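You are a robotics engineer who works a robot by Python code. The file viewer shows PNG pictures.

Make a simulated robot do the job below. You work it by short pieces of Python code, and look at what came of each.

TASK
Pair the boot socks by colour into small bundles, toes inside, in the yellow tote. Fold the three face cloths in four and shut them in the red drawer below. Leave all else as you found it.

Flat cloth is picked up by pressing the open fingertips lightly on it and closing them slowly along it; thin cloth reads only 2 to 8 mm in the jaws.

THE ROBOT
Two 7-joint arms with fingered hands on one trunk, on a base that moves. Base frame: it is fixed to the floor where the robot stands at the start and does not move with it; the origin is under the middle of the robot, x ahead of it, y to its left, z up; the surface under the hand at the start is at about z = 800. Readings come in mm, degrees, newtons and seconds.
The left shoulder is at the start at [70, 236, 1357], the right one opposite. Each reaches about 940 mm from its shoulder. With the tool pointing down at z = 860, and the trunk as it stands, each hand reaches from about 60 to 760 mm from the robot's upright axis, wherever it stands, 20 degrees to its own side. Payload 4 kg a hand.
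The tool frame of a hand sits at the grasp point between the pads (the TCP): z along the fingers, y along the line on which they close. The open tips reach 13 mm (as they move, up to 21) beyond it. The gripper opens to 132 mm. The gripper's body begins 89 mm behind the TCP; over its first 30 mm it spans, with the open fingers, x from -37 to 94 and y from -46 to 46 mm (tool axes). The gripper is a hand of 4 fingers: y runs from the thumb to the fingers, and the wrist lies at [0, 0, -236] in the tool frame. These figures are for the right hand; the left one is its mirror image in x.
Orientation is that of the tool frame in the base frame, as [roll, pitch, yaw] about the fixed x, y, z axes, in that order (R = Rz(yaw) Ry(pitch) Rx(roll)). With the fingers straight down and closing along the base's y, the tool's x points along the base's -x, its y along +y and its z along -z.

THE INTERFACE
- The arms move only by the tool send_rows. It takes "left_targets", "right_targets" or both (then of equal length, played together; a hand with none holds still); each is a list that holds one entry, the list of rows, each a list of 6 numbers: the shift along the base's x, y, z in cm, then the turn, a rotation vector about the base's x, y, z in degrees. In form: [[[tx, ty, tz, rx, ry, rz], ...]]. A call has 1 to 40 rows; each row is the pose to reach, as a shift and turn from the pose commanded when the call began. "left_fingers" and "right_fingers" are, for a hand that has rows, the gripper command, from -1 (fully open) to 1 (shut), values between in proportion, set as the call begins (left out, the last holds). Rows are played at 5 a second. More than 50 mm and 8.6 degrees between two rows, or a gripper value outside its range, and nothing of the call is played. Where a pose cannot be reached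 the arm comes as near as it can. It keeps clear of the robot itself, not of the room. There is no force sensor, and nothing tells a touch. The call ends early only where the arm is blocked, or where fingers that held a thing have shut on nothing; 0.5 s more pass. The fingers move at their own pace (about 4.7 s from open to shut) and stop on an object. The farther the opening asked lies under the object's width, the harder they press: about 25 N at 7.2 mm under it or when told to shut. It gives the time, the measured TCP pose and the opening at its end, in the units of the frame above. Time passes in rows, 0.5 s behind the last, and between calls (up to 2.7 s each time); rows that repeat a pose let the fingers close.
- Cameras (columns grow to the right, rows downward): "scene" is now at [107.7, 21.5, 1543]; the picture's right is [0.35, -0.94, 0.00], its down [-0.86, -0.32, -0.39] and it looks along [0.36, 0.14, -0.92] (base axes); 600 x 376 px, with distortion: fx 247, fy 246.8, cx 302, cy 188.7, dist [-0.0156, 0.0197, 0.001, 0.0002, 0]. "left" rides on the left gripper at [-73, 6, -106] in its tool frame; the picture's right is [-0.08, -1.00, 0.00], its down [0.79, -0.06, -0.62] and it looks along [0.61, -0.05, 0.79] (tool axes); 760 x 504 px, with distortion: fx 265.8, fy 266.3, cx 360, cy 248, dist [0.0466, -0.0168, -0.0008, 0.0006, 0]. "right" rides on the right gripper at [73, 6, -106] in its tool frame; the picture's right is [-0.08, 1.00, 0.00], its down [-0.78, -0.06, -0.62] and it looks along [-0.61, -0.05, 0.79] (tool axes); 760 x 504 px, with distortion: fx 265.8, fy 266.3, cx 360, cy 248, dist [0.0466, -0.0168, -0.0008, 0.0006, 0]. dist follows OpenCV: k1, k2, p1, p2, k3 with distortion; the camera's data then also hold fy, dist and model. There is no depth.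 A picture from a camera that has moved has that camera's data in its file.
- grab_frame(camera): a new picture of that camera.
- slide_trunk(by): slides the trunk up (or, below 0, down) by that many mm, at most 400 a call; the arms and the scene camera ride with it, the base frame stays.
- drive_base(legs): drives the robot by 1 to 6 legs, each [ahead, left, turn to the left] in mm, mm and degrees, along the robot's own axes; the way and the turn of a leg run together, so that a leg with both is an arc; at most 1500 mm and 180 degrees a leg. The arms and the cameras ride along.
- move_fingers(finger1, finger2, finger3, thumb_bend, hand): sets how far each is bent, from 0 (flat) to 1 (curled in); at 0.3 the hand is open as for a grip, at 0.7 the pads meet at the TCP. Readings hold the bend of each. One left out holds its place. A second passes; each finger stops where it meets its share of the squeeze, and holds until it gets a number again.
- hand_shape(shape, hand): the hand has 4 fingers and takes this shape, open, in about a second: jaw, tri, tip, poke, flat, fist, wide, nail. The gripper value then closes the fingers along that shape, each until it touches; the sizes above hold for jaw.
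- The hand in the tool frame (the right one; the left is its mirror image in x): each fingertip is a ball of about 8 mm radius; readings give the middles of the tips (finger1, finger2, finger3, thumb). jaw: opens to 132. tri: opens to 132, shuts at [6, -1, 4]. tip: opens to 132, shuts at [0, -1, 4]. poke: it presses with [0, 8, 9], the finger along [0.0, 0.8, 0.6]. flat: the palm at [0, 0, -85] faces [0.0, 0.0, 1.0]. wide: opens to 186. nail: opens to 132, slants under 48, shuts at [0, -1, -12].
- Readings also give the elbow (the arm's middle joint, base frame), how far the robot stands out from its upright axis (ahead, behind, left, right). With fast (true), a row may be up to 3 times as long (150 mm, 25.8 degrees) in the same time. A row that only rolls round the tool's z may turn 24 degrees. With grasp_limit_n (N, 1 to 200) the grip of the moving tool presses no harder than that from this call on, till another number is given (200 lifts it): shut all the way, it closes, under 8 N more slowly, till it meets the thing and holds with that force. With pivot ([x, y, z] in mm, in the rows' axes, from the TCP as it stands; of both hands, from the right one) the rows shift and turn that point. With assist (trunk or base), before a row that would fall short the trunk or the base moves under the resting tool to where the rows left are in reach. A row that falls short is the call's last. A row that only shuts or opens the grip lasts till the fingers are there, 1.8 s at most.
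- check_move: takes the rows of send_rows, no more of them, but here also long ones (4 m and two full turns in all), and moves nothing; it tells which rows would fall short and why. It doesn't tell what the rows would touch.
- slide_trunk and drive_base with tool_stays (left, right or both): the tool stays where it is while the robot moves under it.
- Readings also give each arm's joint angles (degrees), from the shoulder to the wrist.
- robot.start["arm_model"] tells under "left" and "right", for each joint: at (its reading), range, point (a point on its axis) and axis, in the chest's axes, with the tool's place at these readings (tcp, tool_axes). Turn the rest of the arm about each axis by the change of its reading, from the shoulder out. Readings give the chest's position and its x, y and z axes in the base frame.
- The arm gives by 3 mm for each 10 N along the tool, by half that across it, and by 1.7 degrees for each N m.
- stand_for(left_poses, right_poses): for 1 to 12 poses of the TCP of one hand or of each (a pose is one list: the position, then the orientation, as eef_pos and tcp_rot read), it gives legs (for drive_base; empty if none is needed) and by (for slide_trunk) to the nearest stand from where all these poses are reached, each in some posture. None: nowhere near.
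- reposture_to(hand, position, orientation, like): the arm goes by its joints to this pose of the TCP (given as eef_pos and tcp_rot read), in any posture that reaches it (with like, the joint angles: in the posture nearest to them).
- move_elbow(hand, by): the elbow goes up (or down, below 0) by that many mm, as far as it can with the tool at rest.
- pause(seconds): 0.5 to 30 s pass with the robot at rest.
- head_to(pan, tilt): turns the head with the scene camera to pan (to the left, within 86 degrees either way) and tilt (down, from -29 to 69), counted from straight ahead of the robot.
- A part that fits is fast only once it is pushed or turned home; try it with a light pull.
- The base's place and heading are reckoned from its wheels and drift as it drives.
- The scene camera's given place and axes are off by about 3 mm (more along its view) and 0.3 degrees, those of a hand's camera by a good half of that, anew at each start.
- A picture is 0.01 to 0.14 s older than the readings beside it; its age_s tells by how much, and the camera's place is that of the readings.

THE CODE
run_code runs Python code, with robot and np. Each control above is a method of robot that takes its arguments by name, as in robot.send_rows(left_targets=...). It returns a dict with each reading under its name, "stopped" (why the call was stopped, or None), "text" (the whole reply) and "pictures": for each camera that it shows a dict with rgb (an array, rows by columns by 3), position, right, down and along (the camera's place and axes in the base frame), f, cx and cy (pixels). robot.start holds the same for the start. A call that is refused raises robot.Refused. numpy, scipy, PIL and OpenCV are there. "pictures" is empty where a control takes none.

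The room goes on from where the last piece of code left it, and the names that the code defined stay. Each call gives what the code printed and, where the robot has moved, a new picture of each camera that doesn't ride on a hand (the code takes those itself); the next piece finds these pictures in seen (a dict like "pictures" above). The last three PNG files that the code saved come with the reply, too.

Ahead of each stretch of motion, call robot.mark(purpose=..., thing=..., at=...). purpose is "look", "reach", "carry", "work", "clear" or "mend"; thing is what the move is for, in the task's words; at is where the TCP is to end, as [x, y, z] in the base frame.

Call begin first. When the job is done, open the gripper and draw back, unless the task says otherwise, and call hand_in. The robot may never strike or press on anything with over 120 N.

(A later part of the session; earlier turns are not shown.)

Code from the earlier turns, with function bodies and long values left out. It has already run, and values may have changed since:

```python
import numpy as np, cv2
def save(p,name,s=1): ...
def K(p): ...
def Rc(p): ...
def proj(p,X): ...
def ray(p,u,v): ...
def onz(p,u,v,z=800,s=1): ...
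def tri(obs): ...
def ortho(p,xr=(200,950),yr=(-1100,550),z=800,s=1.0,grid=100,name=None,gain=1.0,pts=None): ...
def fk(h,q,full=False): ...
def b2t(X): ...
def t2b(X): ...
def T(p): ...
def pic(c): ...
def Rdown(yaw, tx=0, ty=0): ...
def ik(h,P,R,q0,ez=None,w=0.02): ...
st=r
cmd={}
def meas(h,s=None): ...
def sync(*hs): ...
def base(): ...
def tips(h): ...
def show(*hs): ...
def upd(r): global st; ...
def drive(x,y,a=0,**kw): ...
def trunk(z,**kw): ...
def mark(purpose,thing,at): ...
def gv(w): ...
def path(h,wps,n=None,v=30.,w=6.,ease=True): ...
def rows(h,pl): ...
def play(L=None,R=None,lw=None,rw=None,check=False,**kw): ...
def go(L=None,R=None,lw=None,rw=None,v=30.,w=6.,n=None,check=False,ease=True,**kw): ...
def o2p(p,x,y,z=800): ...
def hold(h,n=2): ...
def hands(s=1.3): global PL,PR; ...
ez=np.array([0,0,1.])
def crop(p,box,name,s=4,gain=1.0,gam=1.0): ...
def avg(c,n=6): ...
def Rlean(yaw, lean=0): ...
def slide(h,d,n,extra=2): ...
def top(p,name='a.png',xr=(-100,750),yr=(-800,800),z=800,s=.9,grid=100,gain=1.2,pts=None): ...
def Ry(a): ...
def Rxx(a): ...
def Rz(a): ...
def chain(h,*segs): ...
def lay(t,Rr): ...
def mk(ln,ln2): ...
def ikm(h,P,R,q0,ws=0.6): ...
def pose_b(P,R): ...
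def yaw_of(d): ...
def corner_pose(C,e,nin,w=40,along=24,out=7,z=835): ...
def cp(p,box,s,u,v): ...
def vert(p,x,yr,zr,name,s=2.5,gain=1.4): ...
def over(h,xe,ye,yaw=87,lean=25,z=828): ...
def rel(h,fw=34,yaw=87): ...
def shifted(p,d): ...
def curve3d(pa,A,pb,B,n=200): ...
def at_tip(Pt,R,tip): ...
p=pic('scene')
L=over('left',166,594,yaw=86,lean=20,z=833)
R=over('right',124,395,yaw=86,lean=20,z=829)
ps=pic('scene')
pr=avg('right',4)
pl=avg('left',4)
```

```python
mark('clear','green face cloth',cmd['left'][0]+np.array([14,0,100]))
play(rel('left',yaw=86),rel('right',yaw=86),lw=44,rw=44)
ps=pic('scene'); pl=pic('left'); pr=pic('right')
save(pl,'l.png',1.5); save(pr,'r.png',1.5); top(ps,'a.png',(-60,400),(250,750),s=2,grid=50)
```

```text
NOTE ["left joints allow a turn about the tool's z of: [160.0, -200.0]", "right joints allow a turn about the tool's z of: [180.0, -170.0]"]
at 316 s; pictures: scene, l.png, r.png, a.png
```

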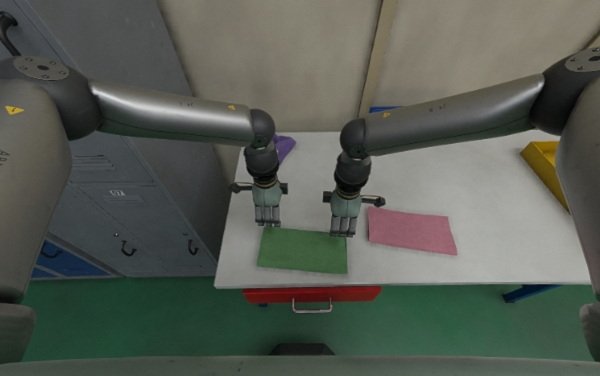

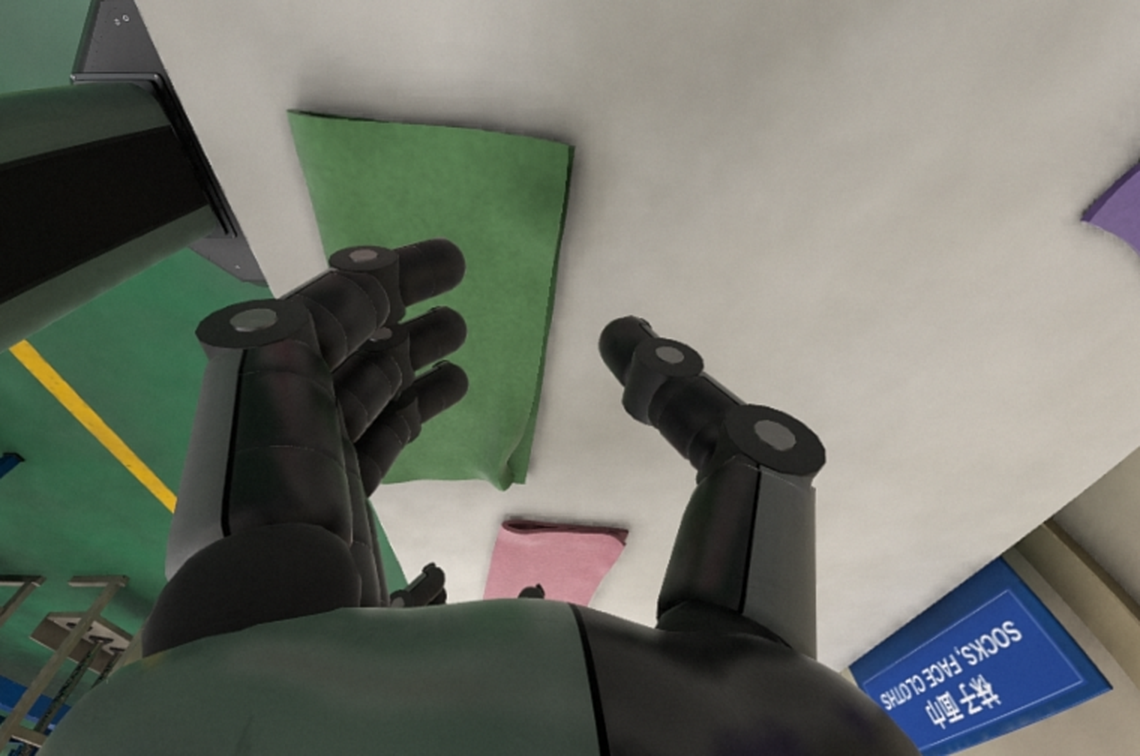

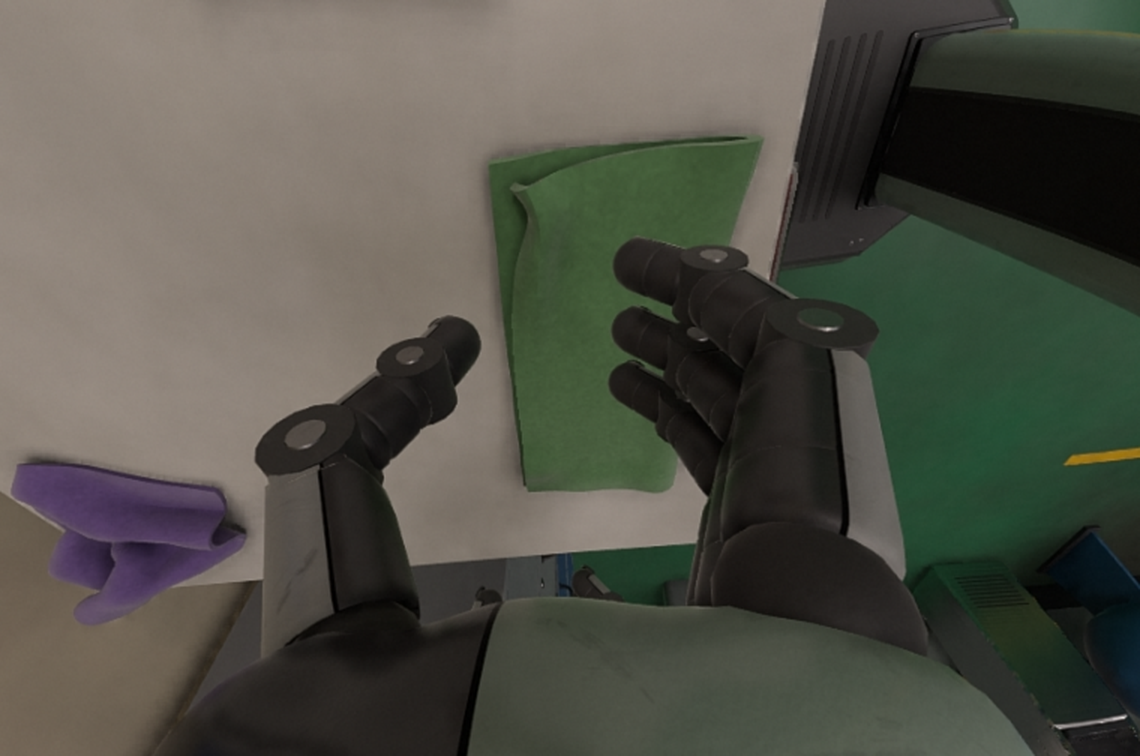

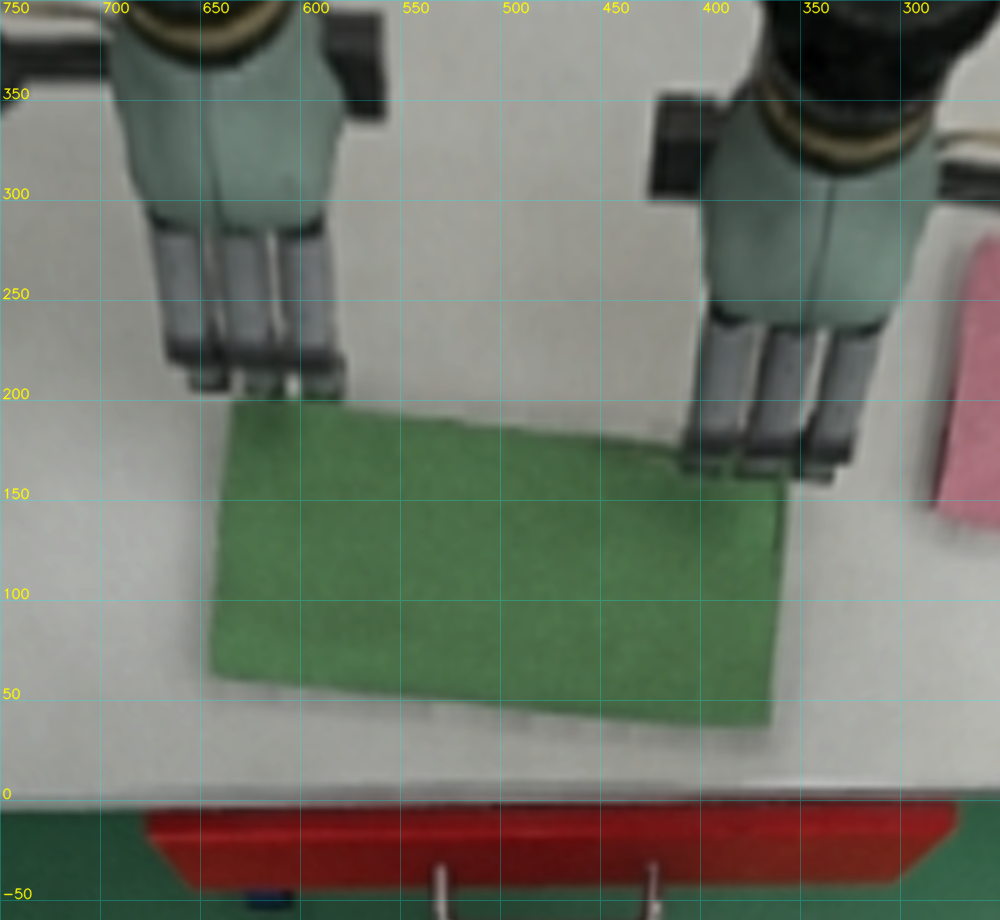

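```python
pr=avg('right',4); pl=avg('left',4)
crop(pr,(300,80,420,240),'r.png',7,1.8); crop(pl,(270,260,380,350),'l.png',8,1.5); crop(pr,(0,290,180,430),'a.png',6,1.8)
print(tri([(pr,514,187,1.5),(pl,505,489,1.5)]))
prA=pr
```

```text
(array([150.9, 368.1, 820.7]), [2.2, 2.2])
at 316 s; pictures: r.png, l.png, a.png
```

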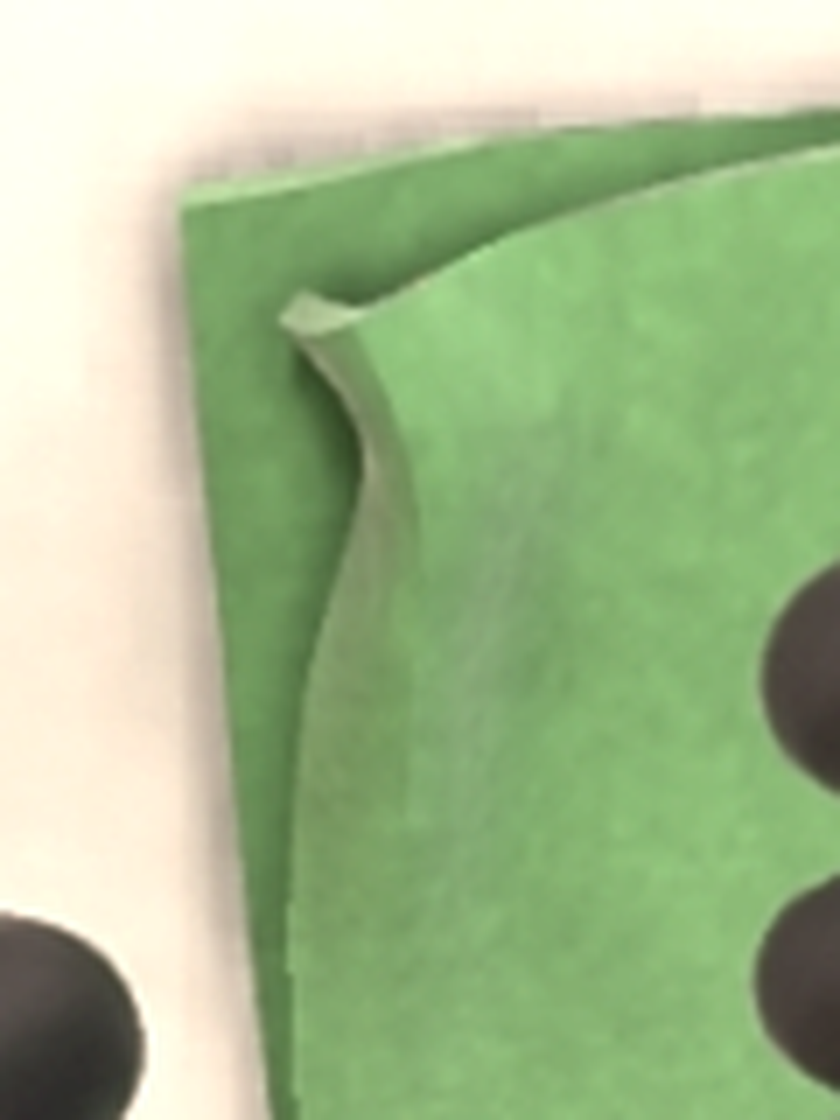

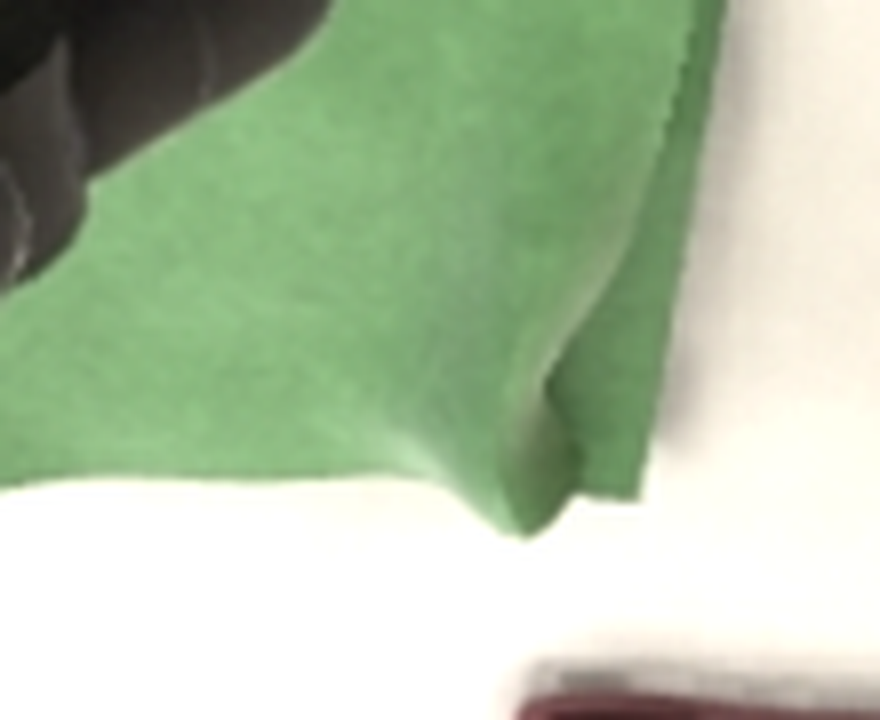

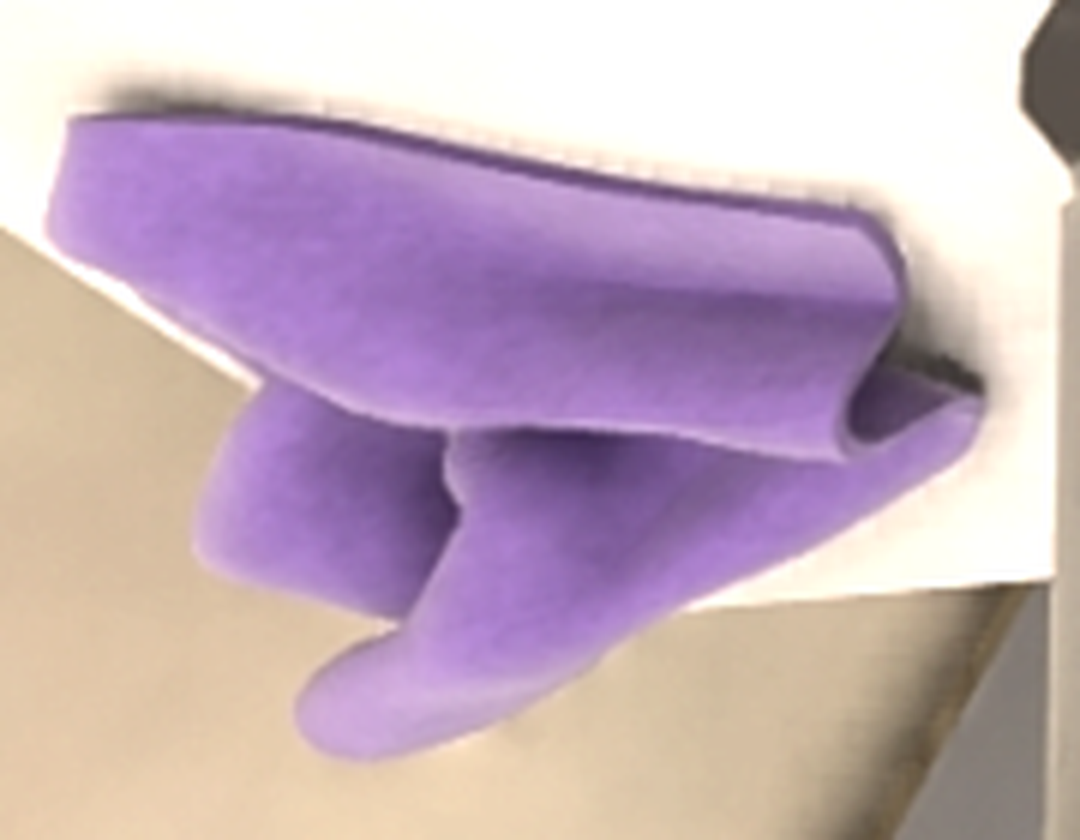

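```python
print(st['text'])
print(b2t(st['left_elbow']) if 'left_elbow' in st else [k for k in st])
```

```text
clock: 316.0
left_eef_pos: [466.7, 286.9, 931.2]
left_tcp_rot: [-179.8, 0.3, -107.3]
left_width: 44.1
left_shape: jaw
left_bend: [0.57, 0.57, 0.57, 0.57]
left_fingertips: [[-22.9, 29.0, 4.5], [0.6, 30.0, 5.4], [23.2, 30.5, 5.0], [-0.5, -32.0, 4.3]]
left_joint angles: [96.7, 18.3, -118.8, 92.9, -63.2, 4.5, -18.9]
left_elbow: [405.0, 535.9, 1372.0]
right_eef_pos: [379.6, 101.2, 927.6]
right_tcp_rot: [-180.0, -0.2, -108.0]
right_width: 43.0
right_shape: jaw
right_bend: [0.57, 0.56, 0.57, 0.57]
right_fingertips: [[23.2, 30.7, 5.3], [0.2, 29.7, 5.2], [-22.9, 29.8, 5.1], [-0.2, -31.1, 3.6]]
right_joint angles: [99.0, 21.6, -122.3, 102.7, -60.2, 1.9, -7.0]
right_elbow: [236.8, -100.2, 1382.9]
left joints allow a turn about the tool's z of: [160.0, -200.0]
right joints allow a turn about the tool's z of: [180.0, -170.0]
trunk travel left (down, up): [-825.0, 115.0]
robot x, y, heading: [-67.0, 328.9, -14.3]
stands out: [600.0, 290.0, 400.0, 420.0]
chest position: [-63.3, 325.5, 1347.4]
chest axes: [[0.9695, -0.2451, -0.0042], [0.2451, 0.9695, 0.0001], [0.0041, -0.0011, 1.0]]
head pan, tilt: [-0.1, 52.0]
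[  59.6  821.7 1372. ]
at 316 s; pictures: none, as the robot has not moved
```

```python
mark('reach','purple face cloth',(440,540,931))
drive(-90,455,0)
show()
ps=avg('scene',3); pl=avg('left',3); pr=avg('right',3)
save(pl,'l.png',1.5); save(pr,'r.png',1.5); top(ps,'a.png',(350,750),(400,800),s=2.5,grid=50)
```

```text
left [441.9 550.4 930.6] err [0. 0. 0.] 0.0 w 44.1 bend [0.57, 0.57, 0.57, 0.57] q [97, 18, -119, 93, -63, 5, -19]
    tips [[-22.9, 29.0, 4.5], [0.6, 30.0, 5.4], [23.2, 30.5, 5.0], [-0.5, -32.0, 4.3]] low [918.2 917.1 917.4 918.4]
right [404.8 348.8 926.5] err [0. 0. 0.] 0.0 w 43.0 bend [0.57, 0.56, 0.57, 0.57] q [99, 22, -122, 103, -60, 2, -7]
    tips [[23.2, 30.7, 5.3], [0.2, 29.7, 5.2], [-22.9, 29.8, 5.1], [-0.2, -31.1, 3.6]] low [913.4 913.4 913.4 914.8]
t 318.7 base [-84.5 452.3   0.5] chest z 1347.6
at 319 s; pictures: scene, l.png, r.png, a.png
```

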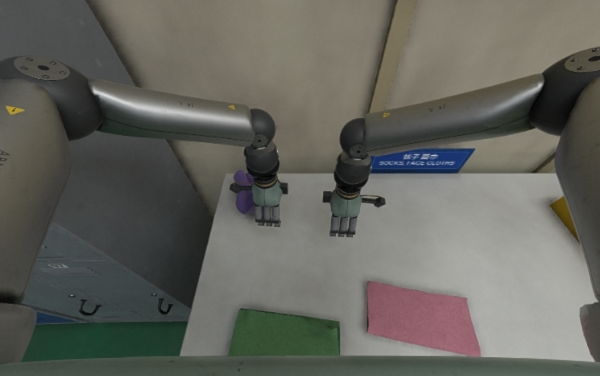

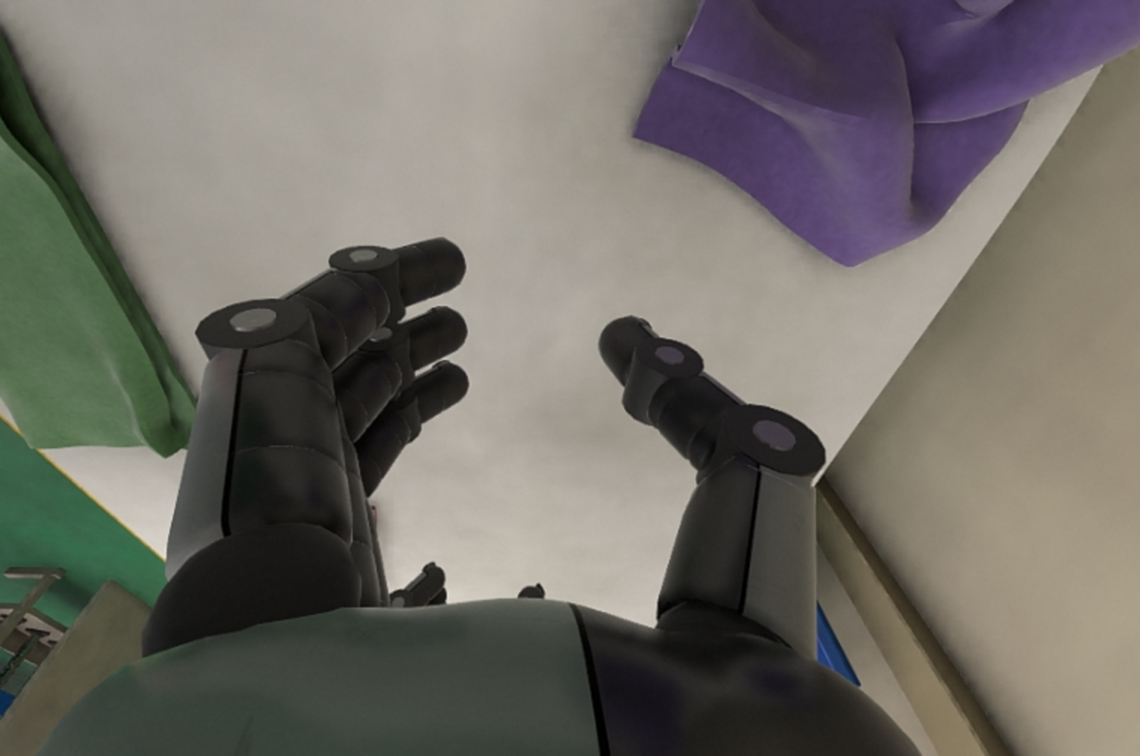

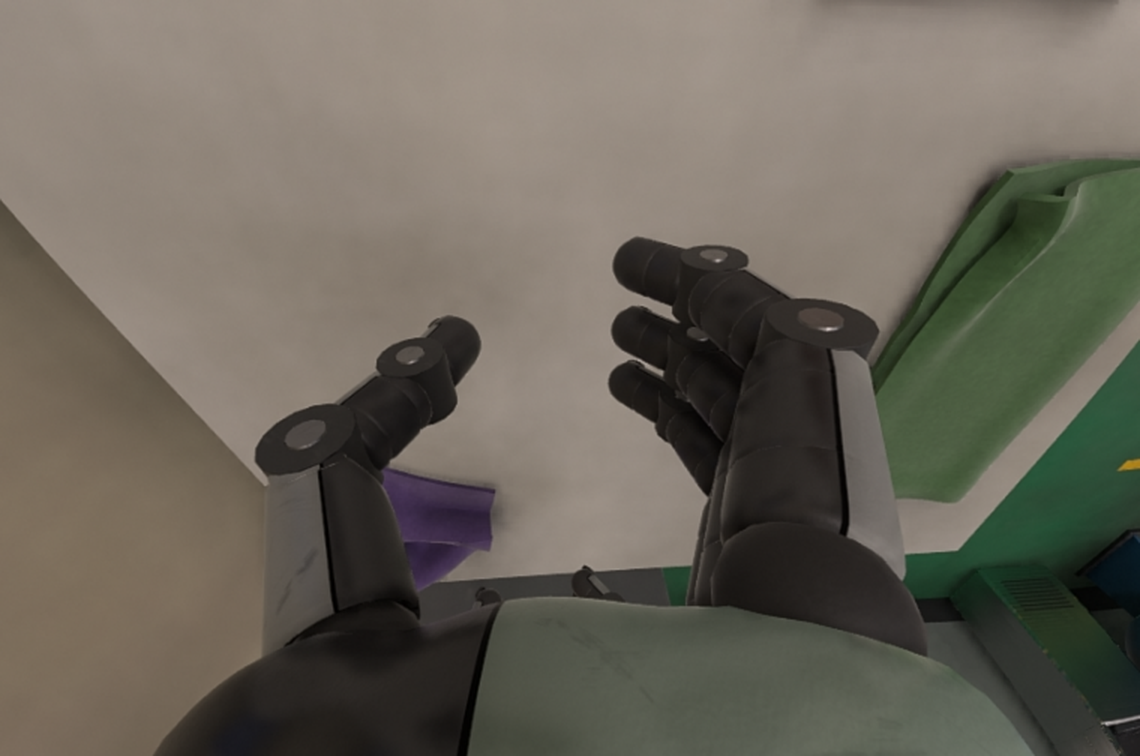

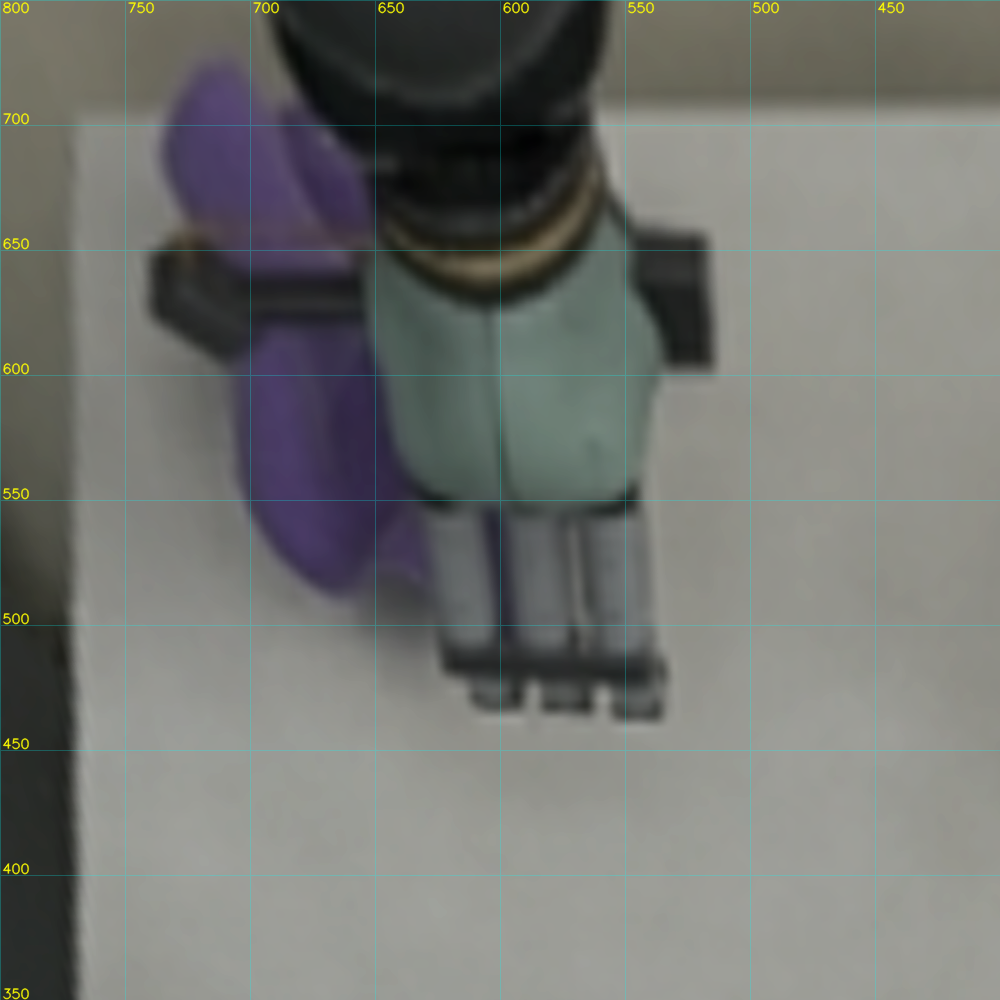

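```python
pl=avg('left',6); plB=pl; prB=avg('right',6)
crop(pl,(400,0,760,200),'l.png',3.2,1.8); top(pl,'a.png',(420,720),(480,760),z=803,s=3.5,grid=25,gain=1.8)
print(tri([(pl,634,137,1.5),(prB,495,490,1.5)]), onz(pl,634,137,803,1.5))
print(tri([(pl,672,66,1.5),(prB,491,549,1.5)]))
print(onz(pl,848,266,803,1.5),onz(pl,720,172,803,1.5),onz(pl,672,60,803,1.5))
crop(prB,(240,295,350,400),'r.png',8,1.9)
```

```text
(array([485.6, 592.7, 799.8]), [3.8, 3.8]) [488.8 592.6 803. ]
(array([489.2, 621.1, 842.1]), [1.6, 1.6])
[630.  527.9 803. ] [537.1 577.7 803. ] [500.6 622.7 803. ]
at 319 s; pictures: l.png, a.png, r.png
```

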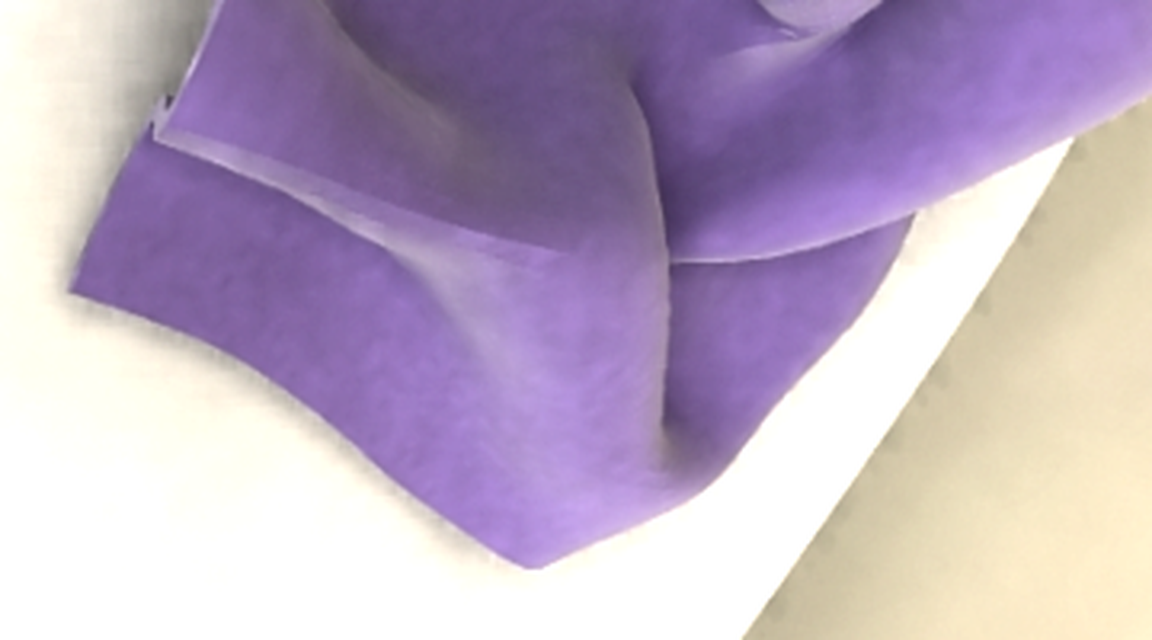

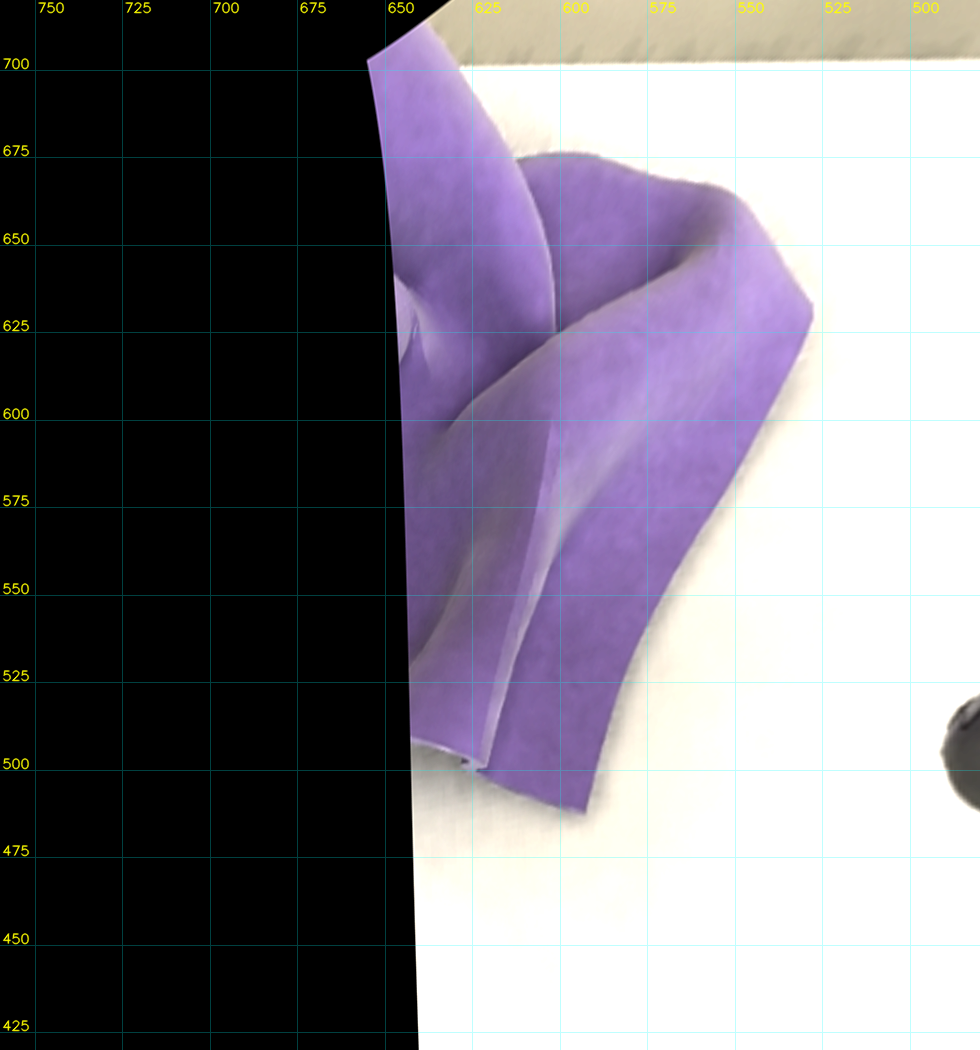

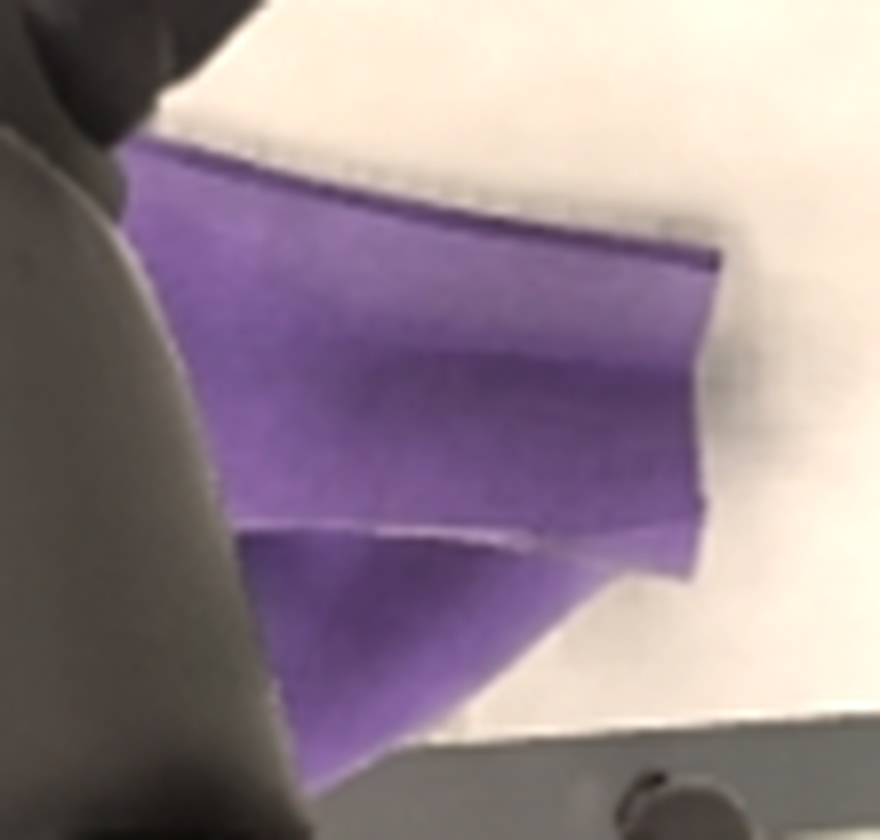

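```python
C=np.array([487.,592,0]); e=np.array([.958,-.287,0]); nin=np.array([.287,.958,0])
yw=yaw_of(-nin); print(yw)
Rt=Rlean(yw,3)
P=C+e*30+nin*(15-53)+ez*822
L=[(P+ez*62-nin*6,Rt),(P+ez*25-nin*4,Rt),(P,Rt)]
if go(L,v=22,w=7.5,check=True):
    mark('reach','purple face cloth',P)
    go(L[:2],lw=90,v=22,w=7.5)
    show()
pl=avg('left',3); save(pl,'l.png',1.5); top(pl,'a.png',(420,720),(480,760),z=803,s=3.5,grid=25,gain=1.6,pts=None)
print(tips('left'))
```

```text
163.32270606835672
every row is in reach
NOTE ["left joints allow a turn about the tool's z of: [230.0, -150.0]"]
left [503.  543.9 847.2] err [-0.7  0.7  0.2] 0.5 w 88.5 bend [0.43, 0.43, 0.43, 0.44] q [80, 13, -109, 64, -65, 2, 35]
    tips [[-23.3, 53.9, 5.2], [0.3, 53.1, 4.7], [23.2, 53.7, 4.9], [-0.2, -55.1, 4.2]] low [836.7 837.  836.7 832.4]
right [404.1 348.9 927.5] err [-0.7  0.1  1. ] 0.2 w 43.0 bend [0.57, 0.56, 0.57, 0.57] q [99, 22, -122, 103, -60, 2, -7]
    tips [[23.2, 30.7, 5.3], [0.2, 29.7, 5.2], [-22.9, 29.8, 5.1], [-0.2, -31.1, 3.6]] low [914.3 914.3 914.3 915.9]
t 322.1 base [-84.4 452.4   0.5] chest z 1348.0
[[465.  498.9 844.7]
 [487.8 492.8 845. ]
 [509.5 485.6 844.7]
 [518.7 596.4 840.4]]
at 322 s; pictures: scene, l.png, a.png
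```

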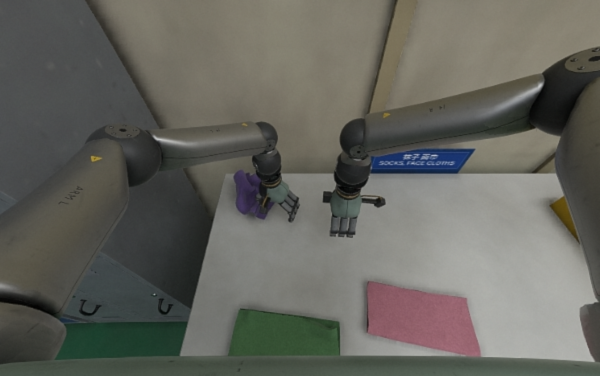

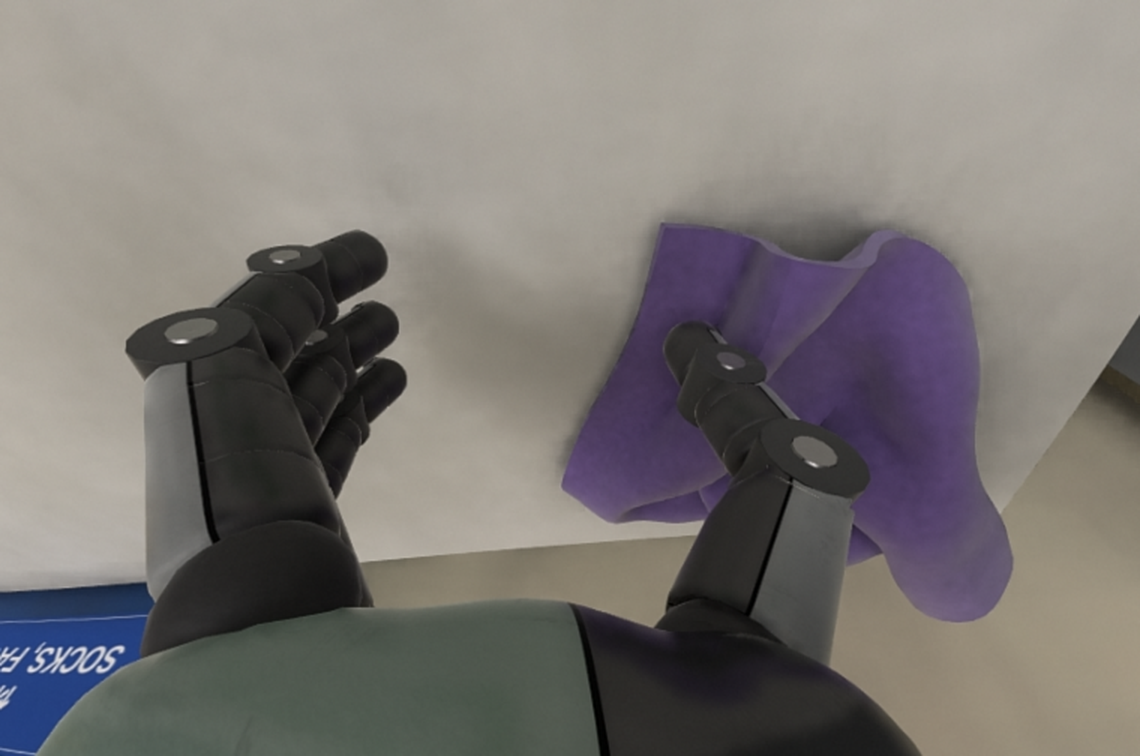

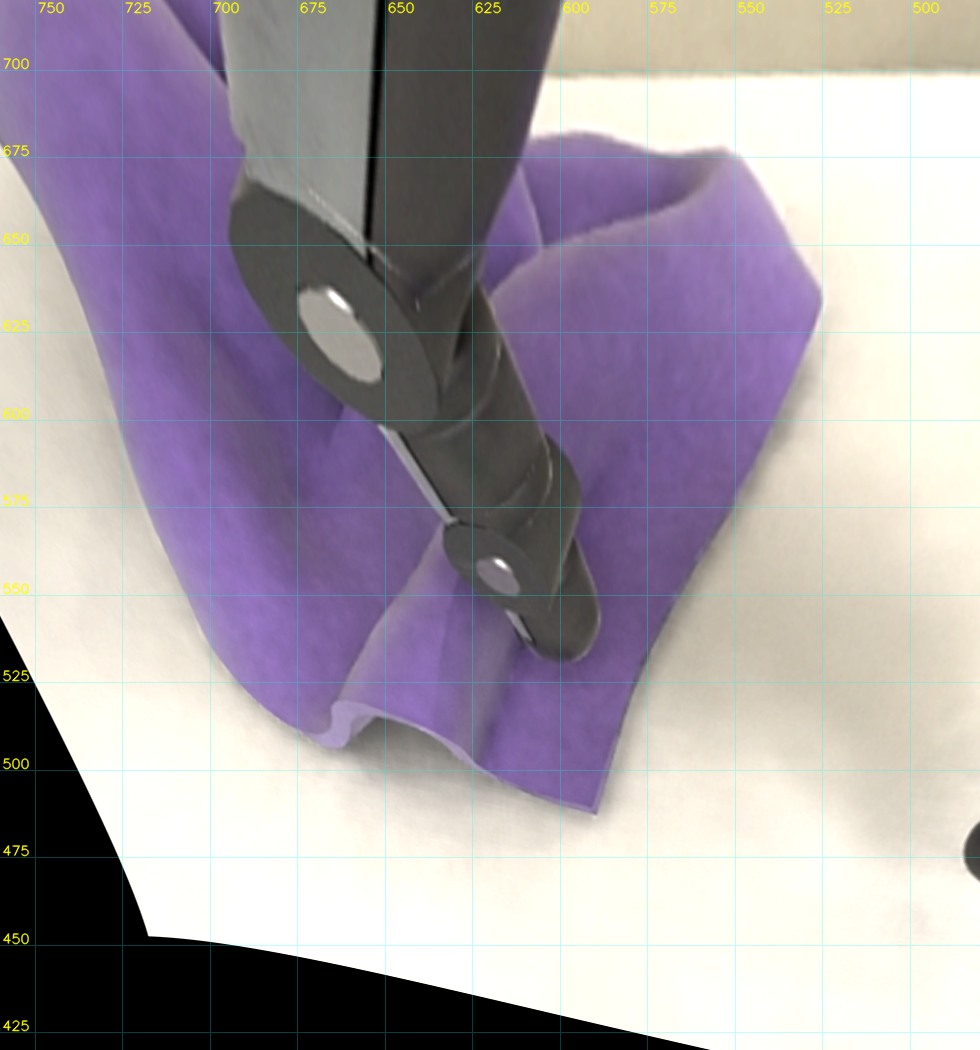

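```python
go([(P,Rt)],n=3)
mark('work','purple face cloth',P-nin*40)
play(slide('left',-nin*40,8,0),lw=42)
pl=avg('left',2); save(pl,'l.png',1.5); top(pl,'a.png',(420,720),(440,720),z=803,s=3.5,grid=25,gain=1.6,pts=None)
print(tips('left')); show()
```

```text
NOTE ["left joints allow a turn about the tool's z of: [230.0, -160.0]"]
NOTE ["left joints allow a turn about the tool's z of: [230.0, -160.0]"]
[[462.6 488.4 818.6]
 [485.5 481.9 819.1]
 [505.7 473.9 818.7]
 [501.1 538.1 818.1]]
left [492.5 508.5 822.6] err [-0.9 -0.2  0.6] 0.5 w 41.3 bend [0.58, 0.58, 0.58, 0.57] q [76, 8, -109, 59, -64, 1, 36]
    tips [[-22.7, 27.7, 5.4], [1.1, 27.3, 4.8], [22.8, 29.0, 5.2], [-0.4, -31.0, 3.0]] low [810.6 811.1 810.7 810.1]
right [404.  348.7 927.5] err [-0.8 -0.1  1. ] 0.2 w 43.0 bend [0.57, 0.56, 0.57, 0.57] q [99, 22, -122, 103, -60, 2, -7]
    tips [[23.2, 30.7, 5.3], [0.2, 29.7, 5.2], [-22.9, 29.8, 5.1], [-0.2, -31.1, 3.6]] low [914.3 914.3 914.3 915.9]
t 325.1 base [-84.4 452.4   0.5] chest z 1347.9
at 325 s; pictures: scene, l.png, a.png
```

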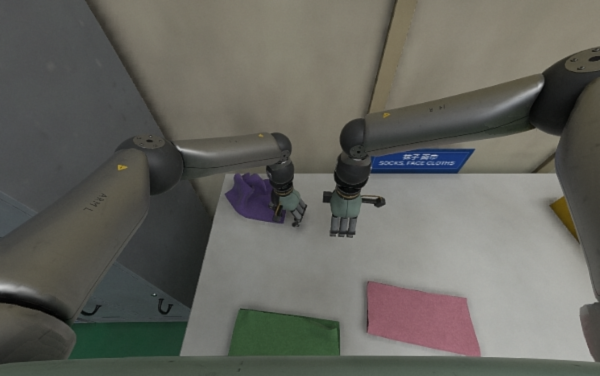

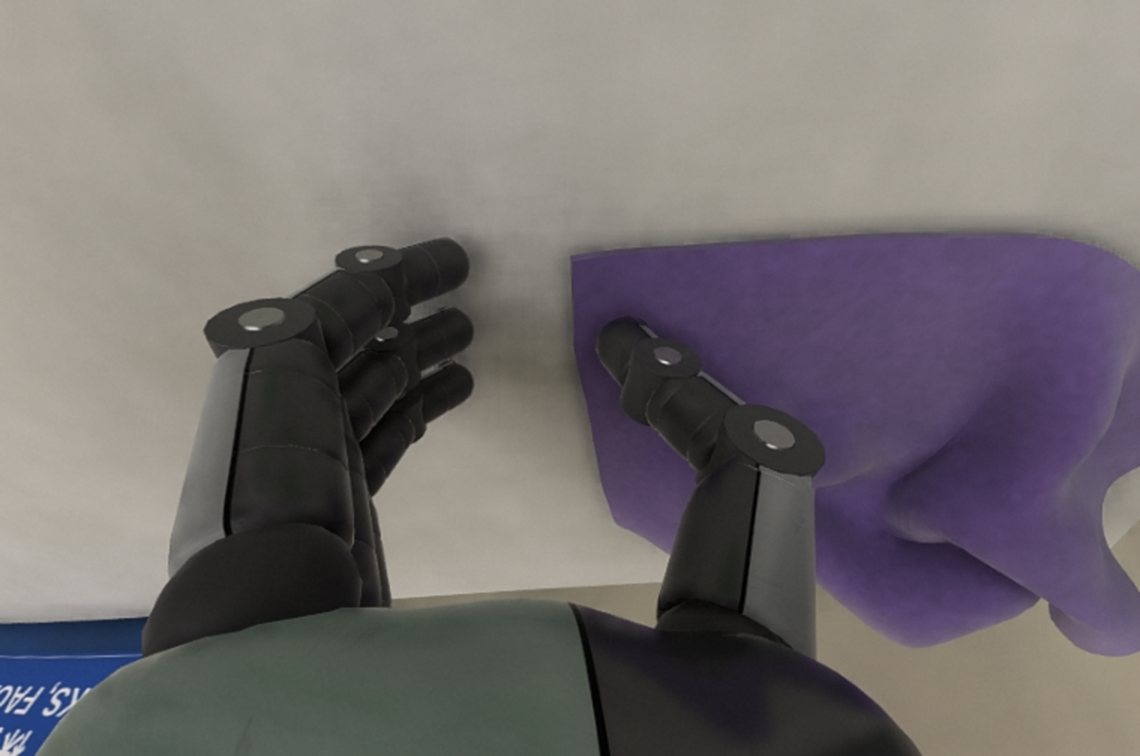

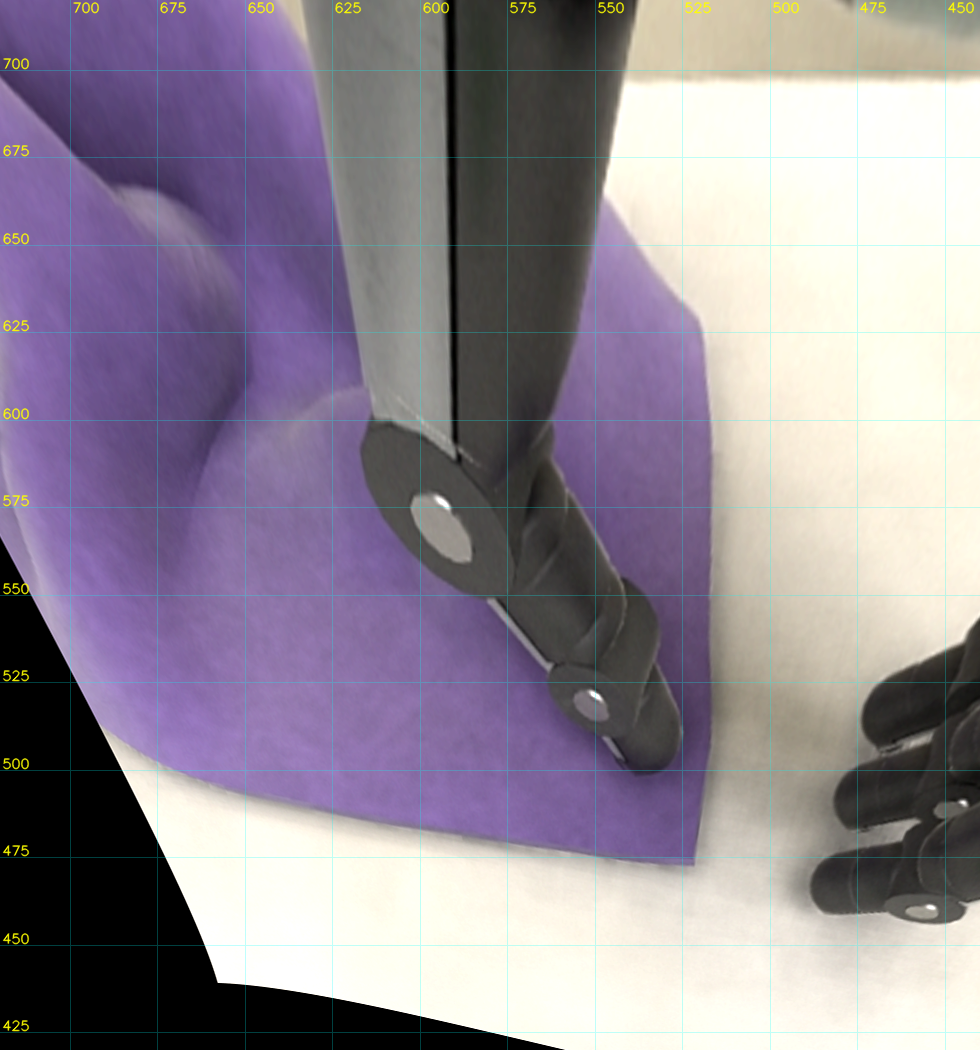

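```python
P1,R1,n1=corner_pose((473,522),(.993,-.12),(.12,.993),w=41,along=25,out=7,z=815.3)
print(P1,yaw_of(-n1))
P0=cmd['left'][0]
mark('reach','purple face cloth',P1)
L=chain('left',([(P0+ez*14+n1*3,Rt),(P1+ez*18-n1*3,R1),(P1,R1)],dict(n=7)))
play(L)
pl=avg('left',2); save(pl,'a.png',1.5)
play(slide('left',n1*14,7,3),lw=0,grasp_limit_n=12)
pl=avg('left',2); save(pl,'l.png',1.5); show()
```

```text
[500.4 540.3 815.3] 173.10945167806108
NOTE ["left joints allow a turn about the tool's z of: [240.0, -310.0]"]
NOTE ["left joints allow a turn about the tool's z of: [240.0, -150.0]"]
left [502.5 555.  819.2] err [0.4 0.7 3.9] 0.5 w 1.4 bend [0.74, 0.7, 0.74, 0.67] q [77, 11, -110, 60, -64, -1, 44]
    tips [[-22.9, -1.0, 2.9], [0.4, 5.9, 6.9], [23.1, -0.7, 3.6], [-0.1, -13.7, 3.0]] low [808.3 804.2 807.6 808.3]
right [403.7 349.1 927.6] err [-1.1  0.3  1.1] 0.2 w 43.0 bend [0.57, 0.56, 0.57, 0.57] q [99, 22, -122, 103, -60, 2, -7]
    tips [[23.2, 30.7, 5.3], [0.2, 29.7, 5.2], [-22.9, 29.8, 5.1], [-0.2, -31.1, 3.6]] low [914.4 914.4 914.4 916. ]
t 329.5 base [-84.4 452.4   0.5] chest z 1347.9
at 329 s; pictures: scene, a.png, l.png
```

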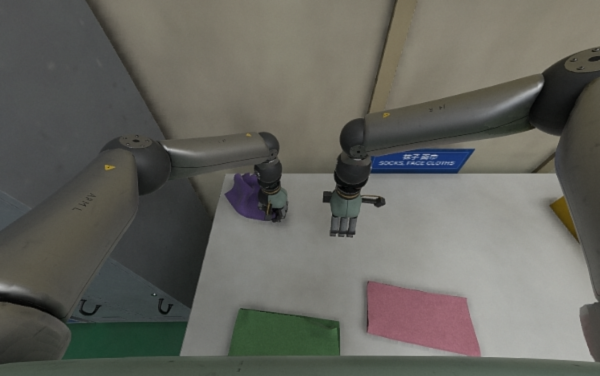

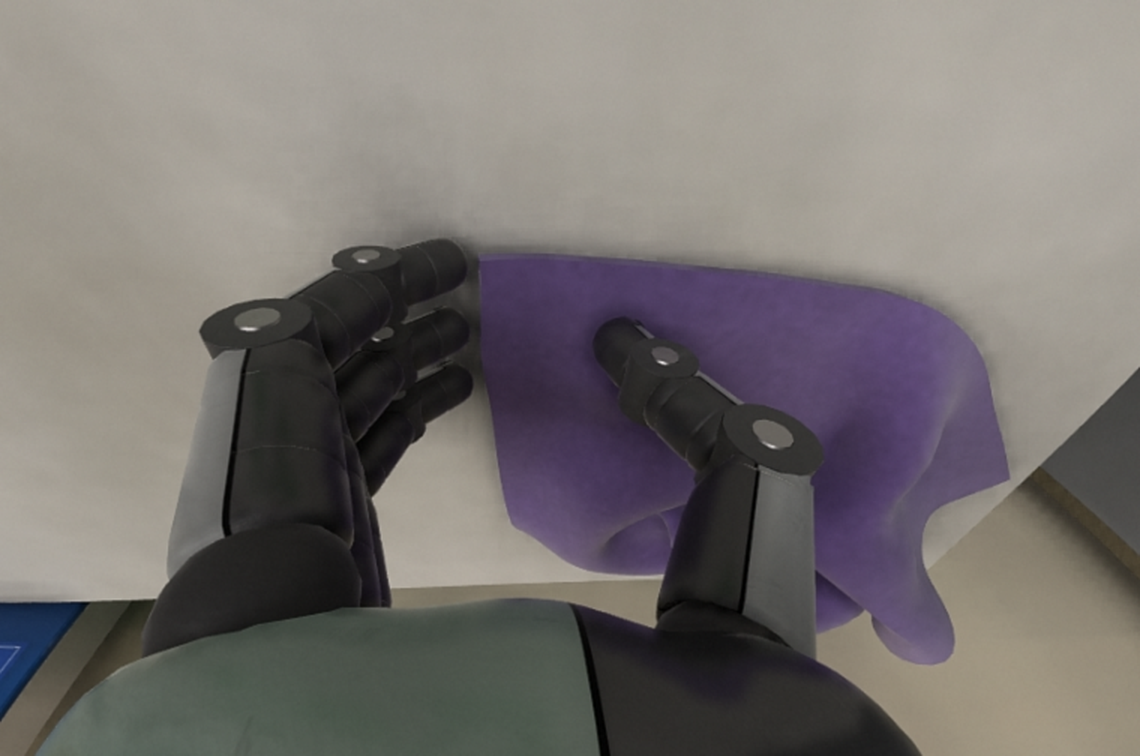

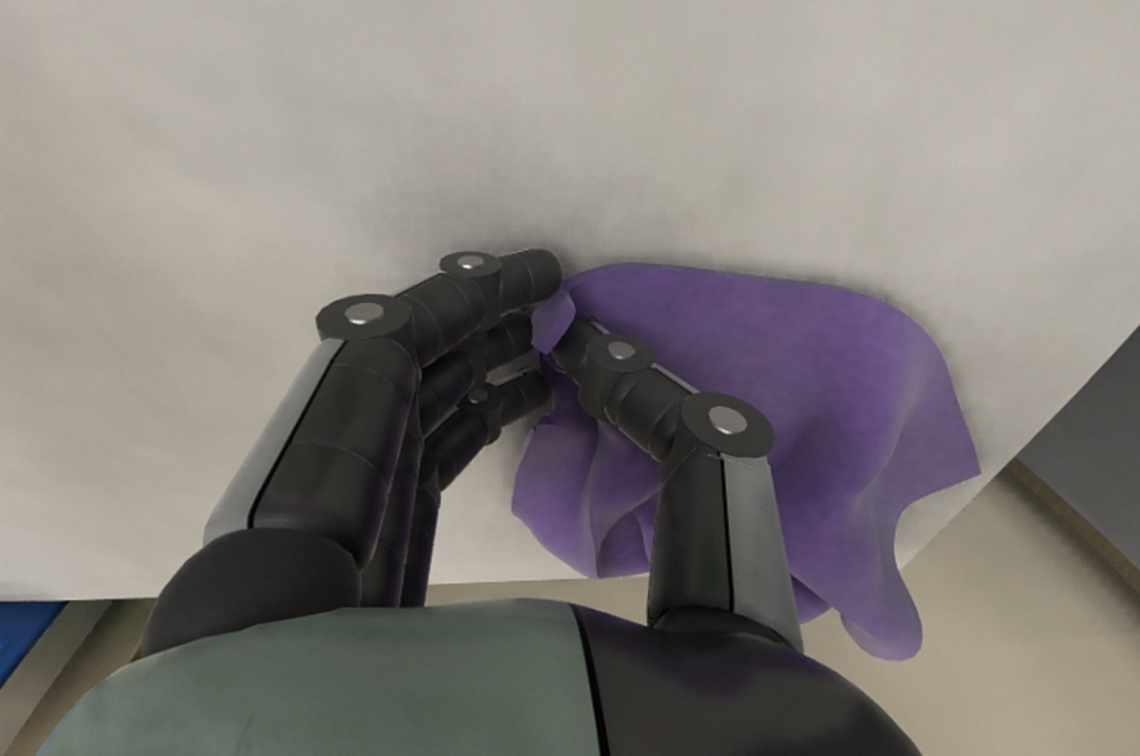

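```python
pl=avg('left',5); pr=avg('right',4); ps=avg('scene',4)
crop(pl,(310,150,450,330),'l.png',6,1.8); top(pl,'a.png',(420,740),(460,800),z=803,s=3,grid=25,gain=1.4); crop(ps,(205,155,310,240),'s.png',9,1.5)
print(onz(pl,978,474,803,1.5))
```

```text
[598.9 760.  803. ]
at 330 s; pictures: l.png, a.png, s.png
```

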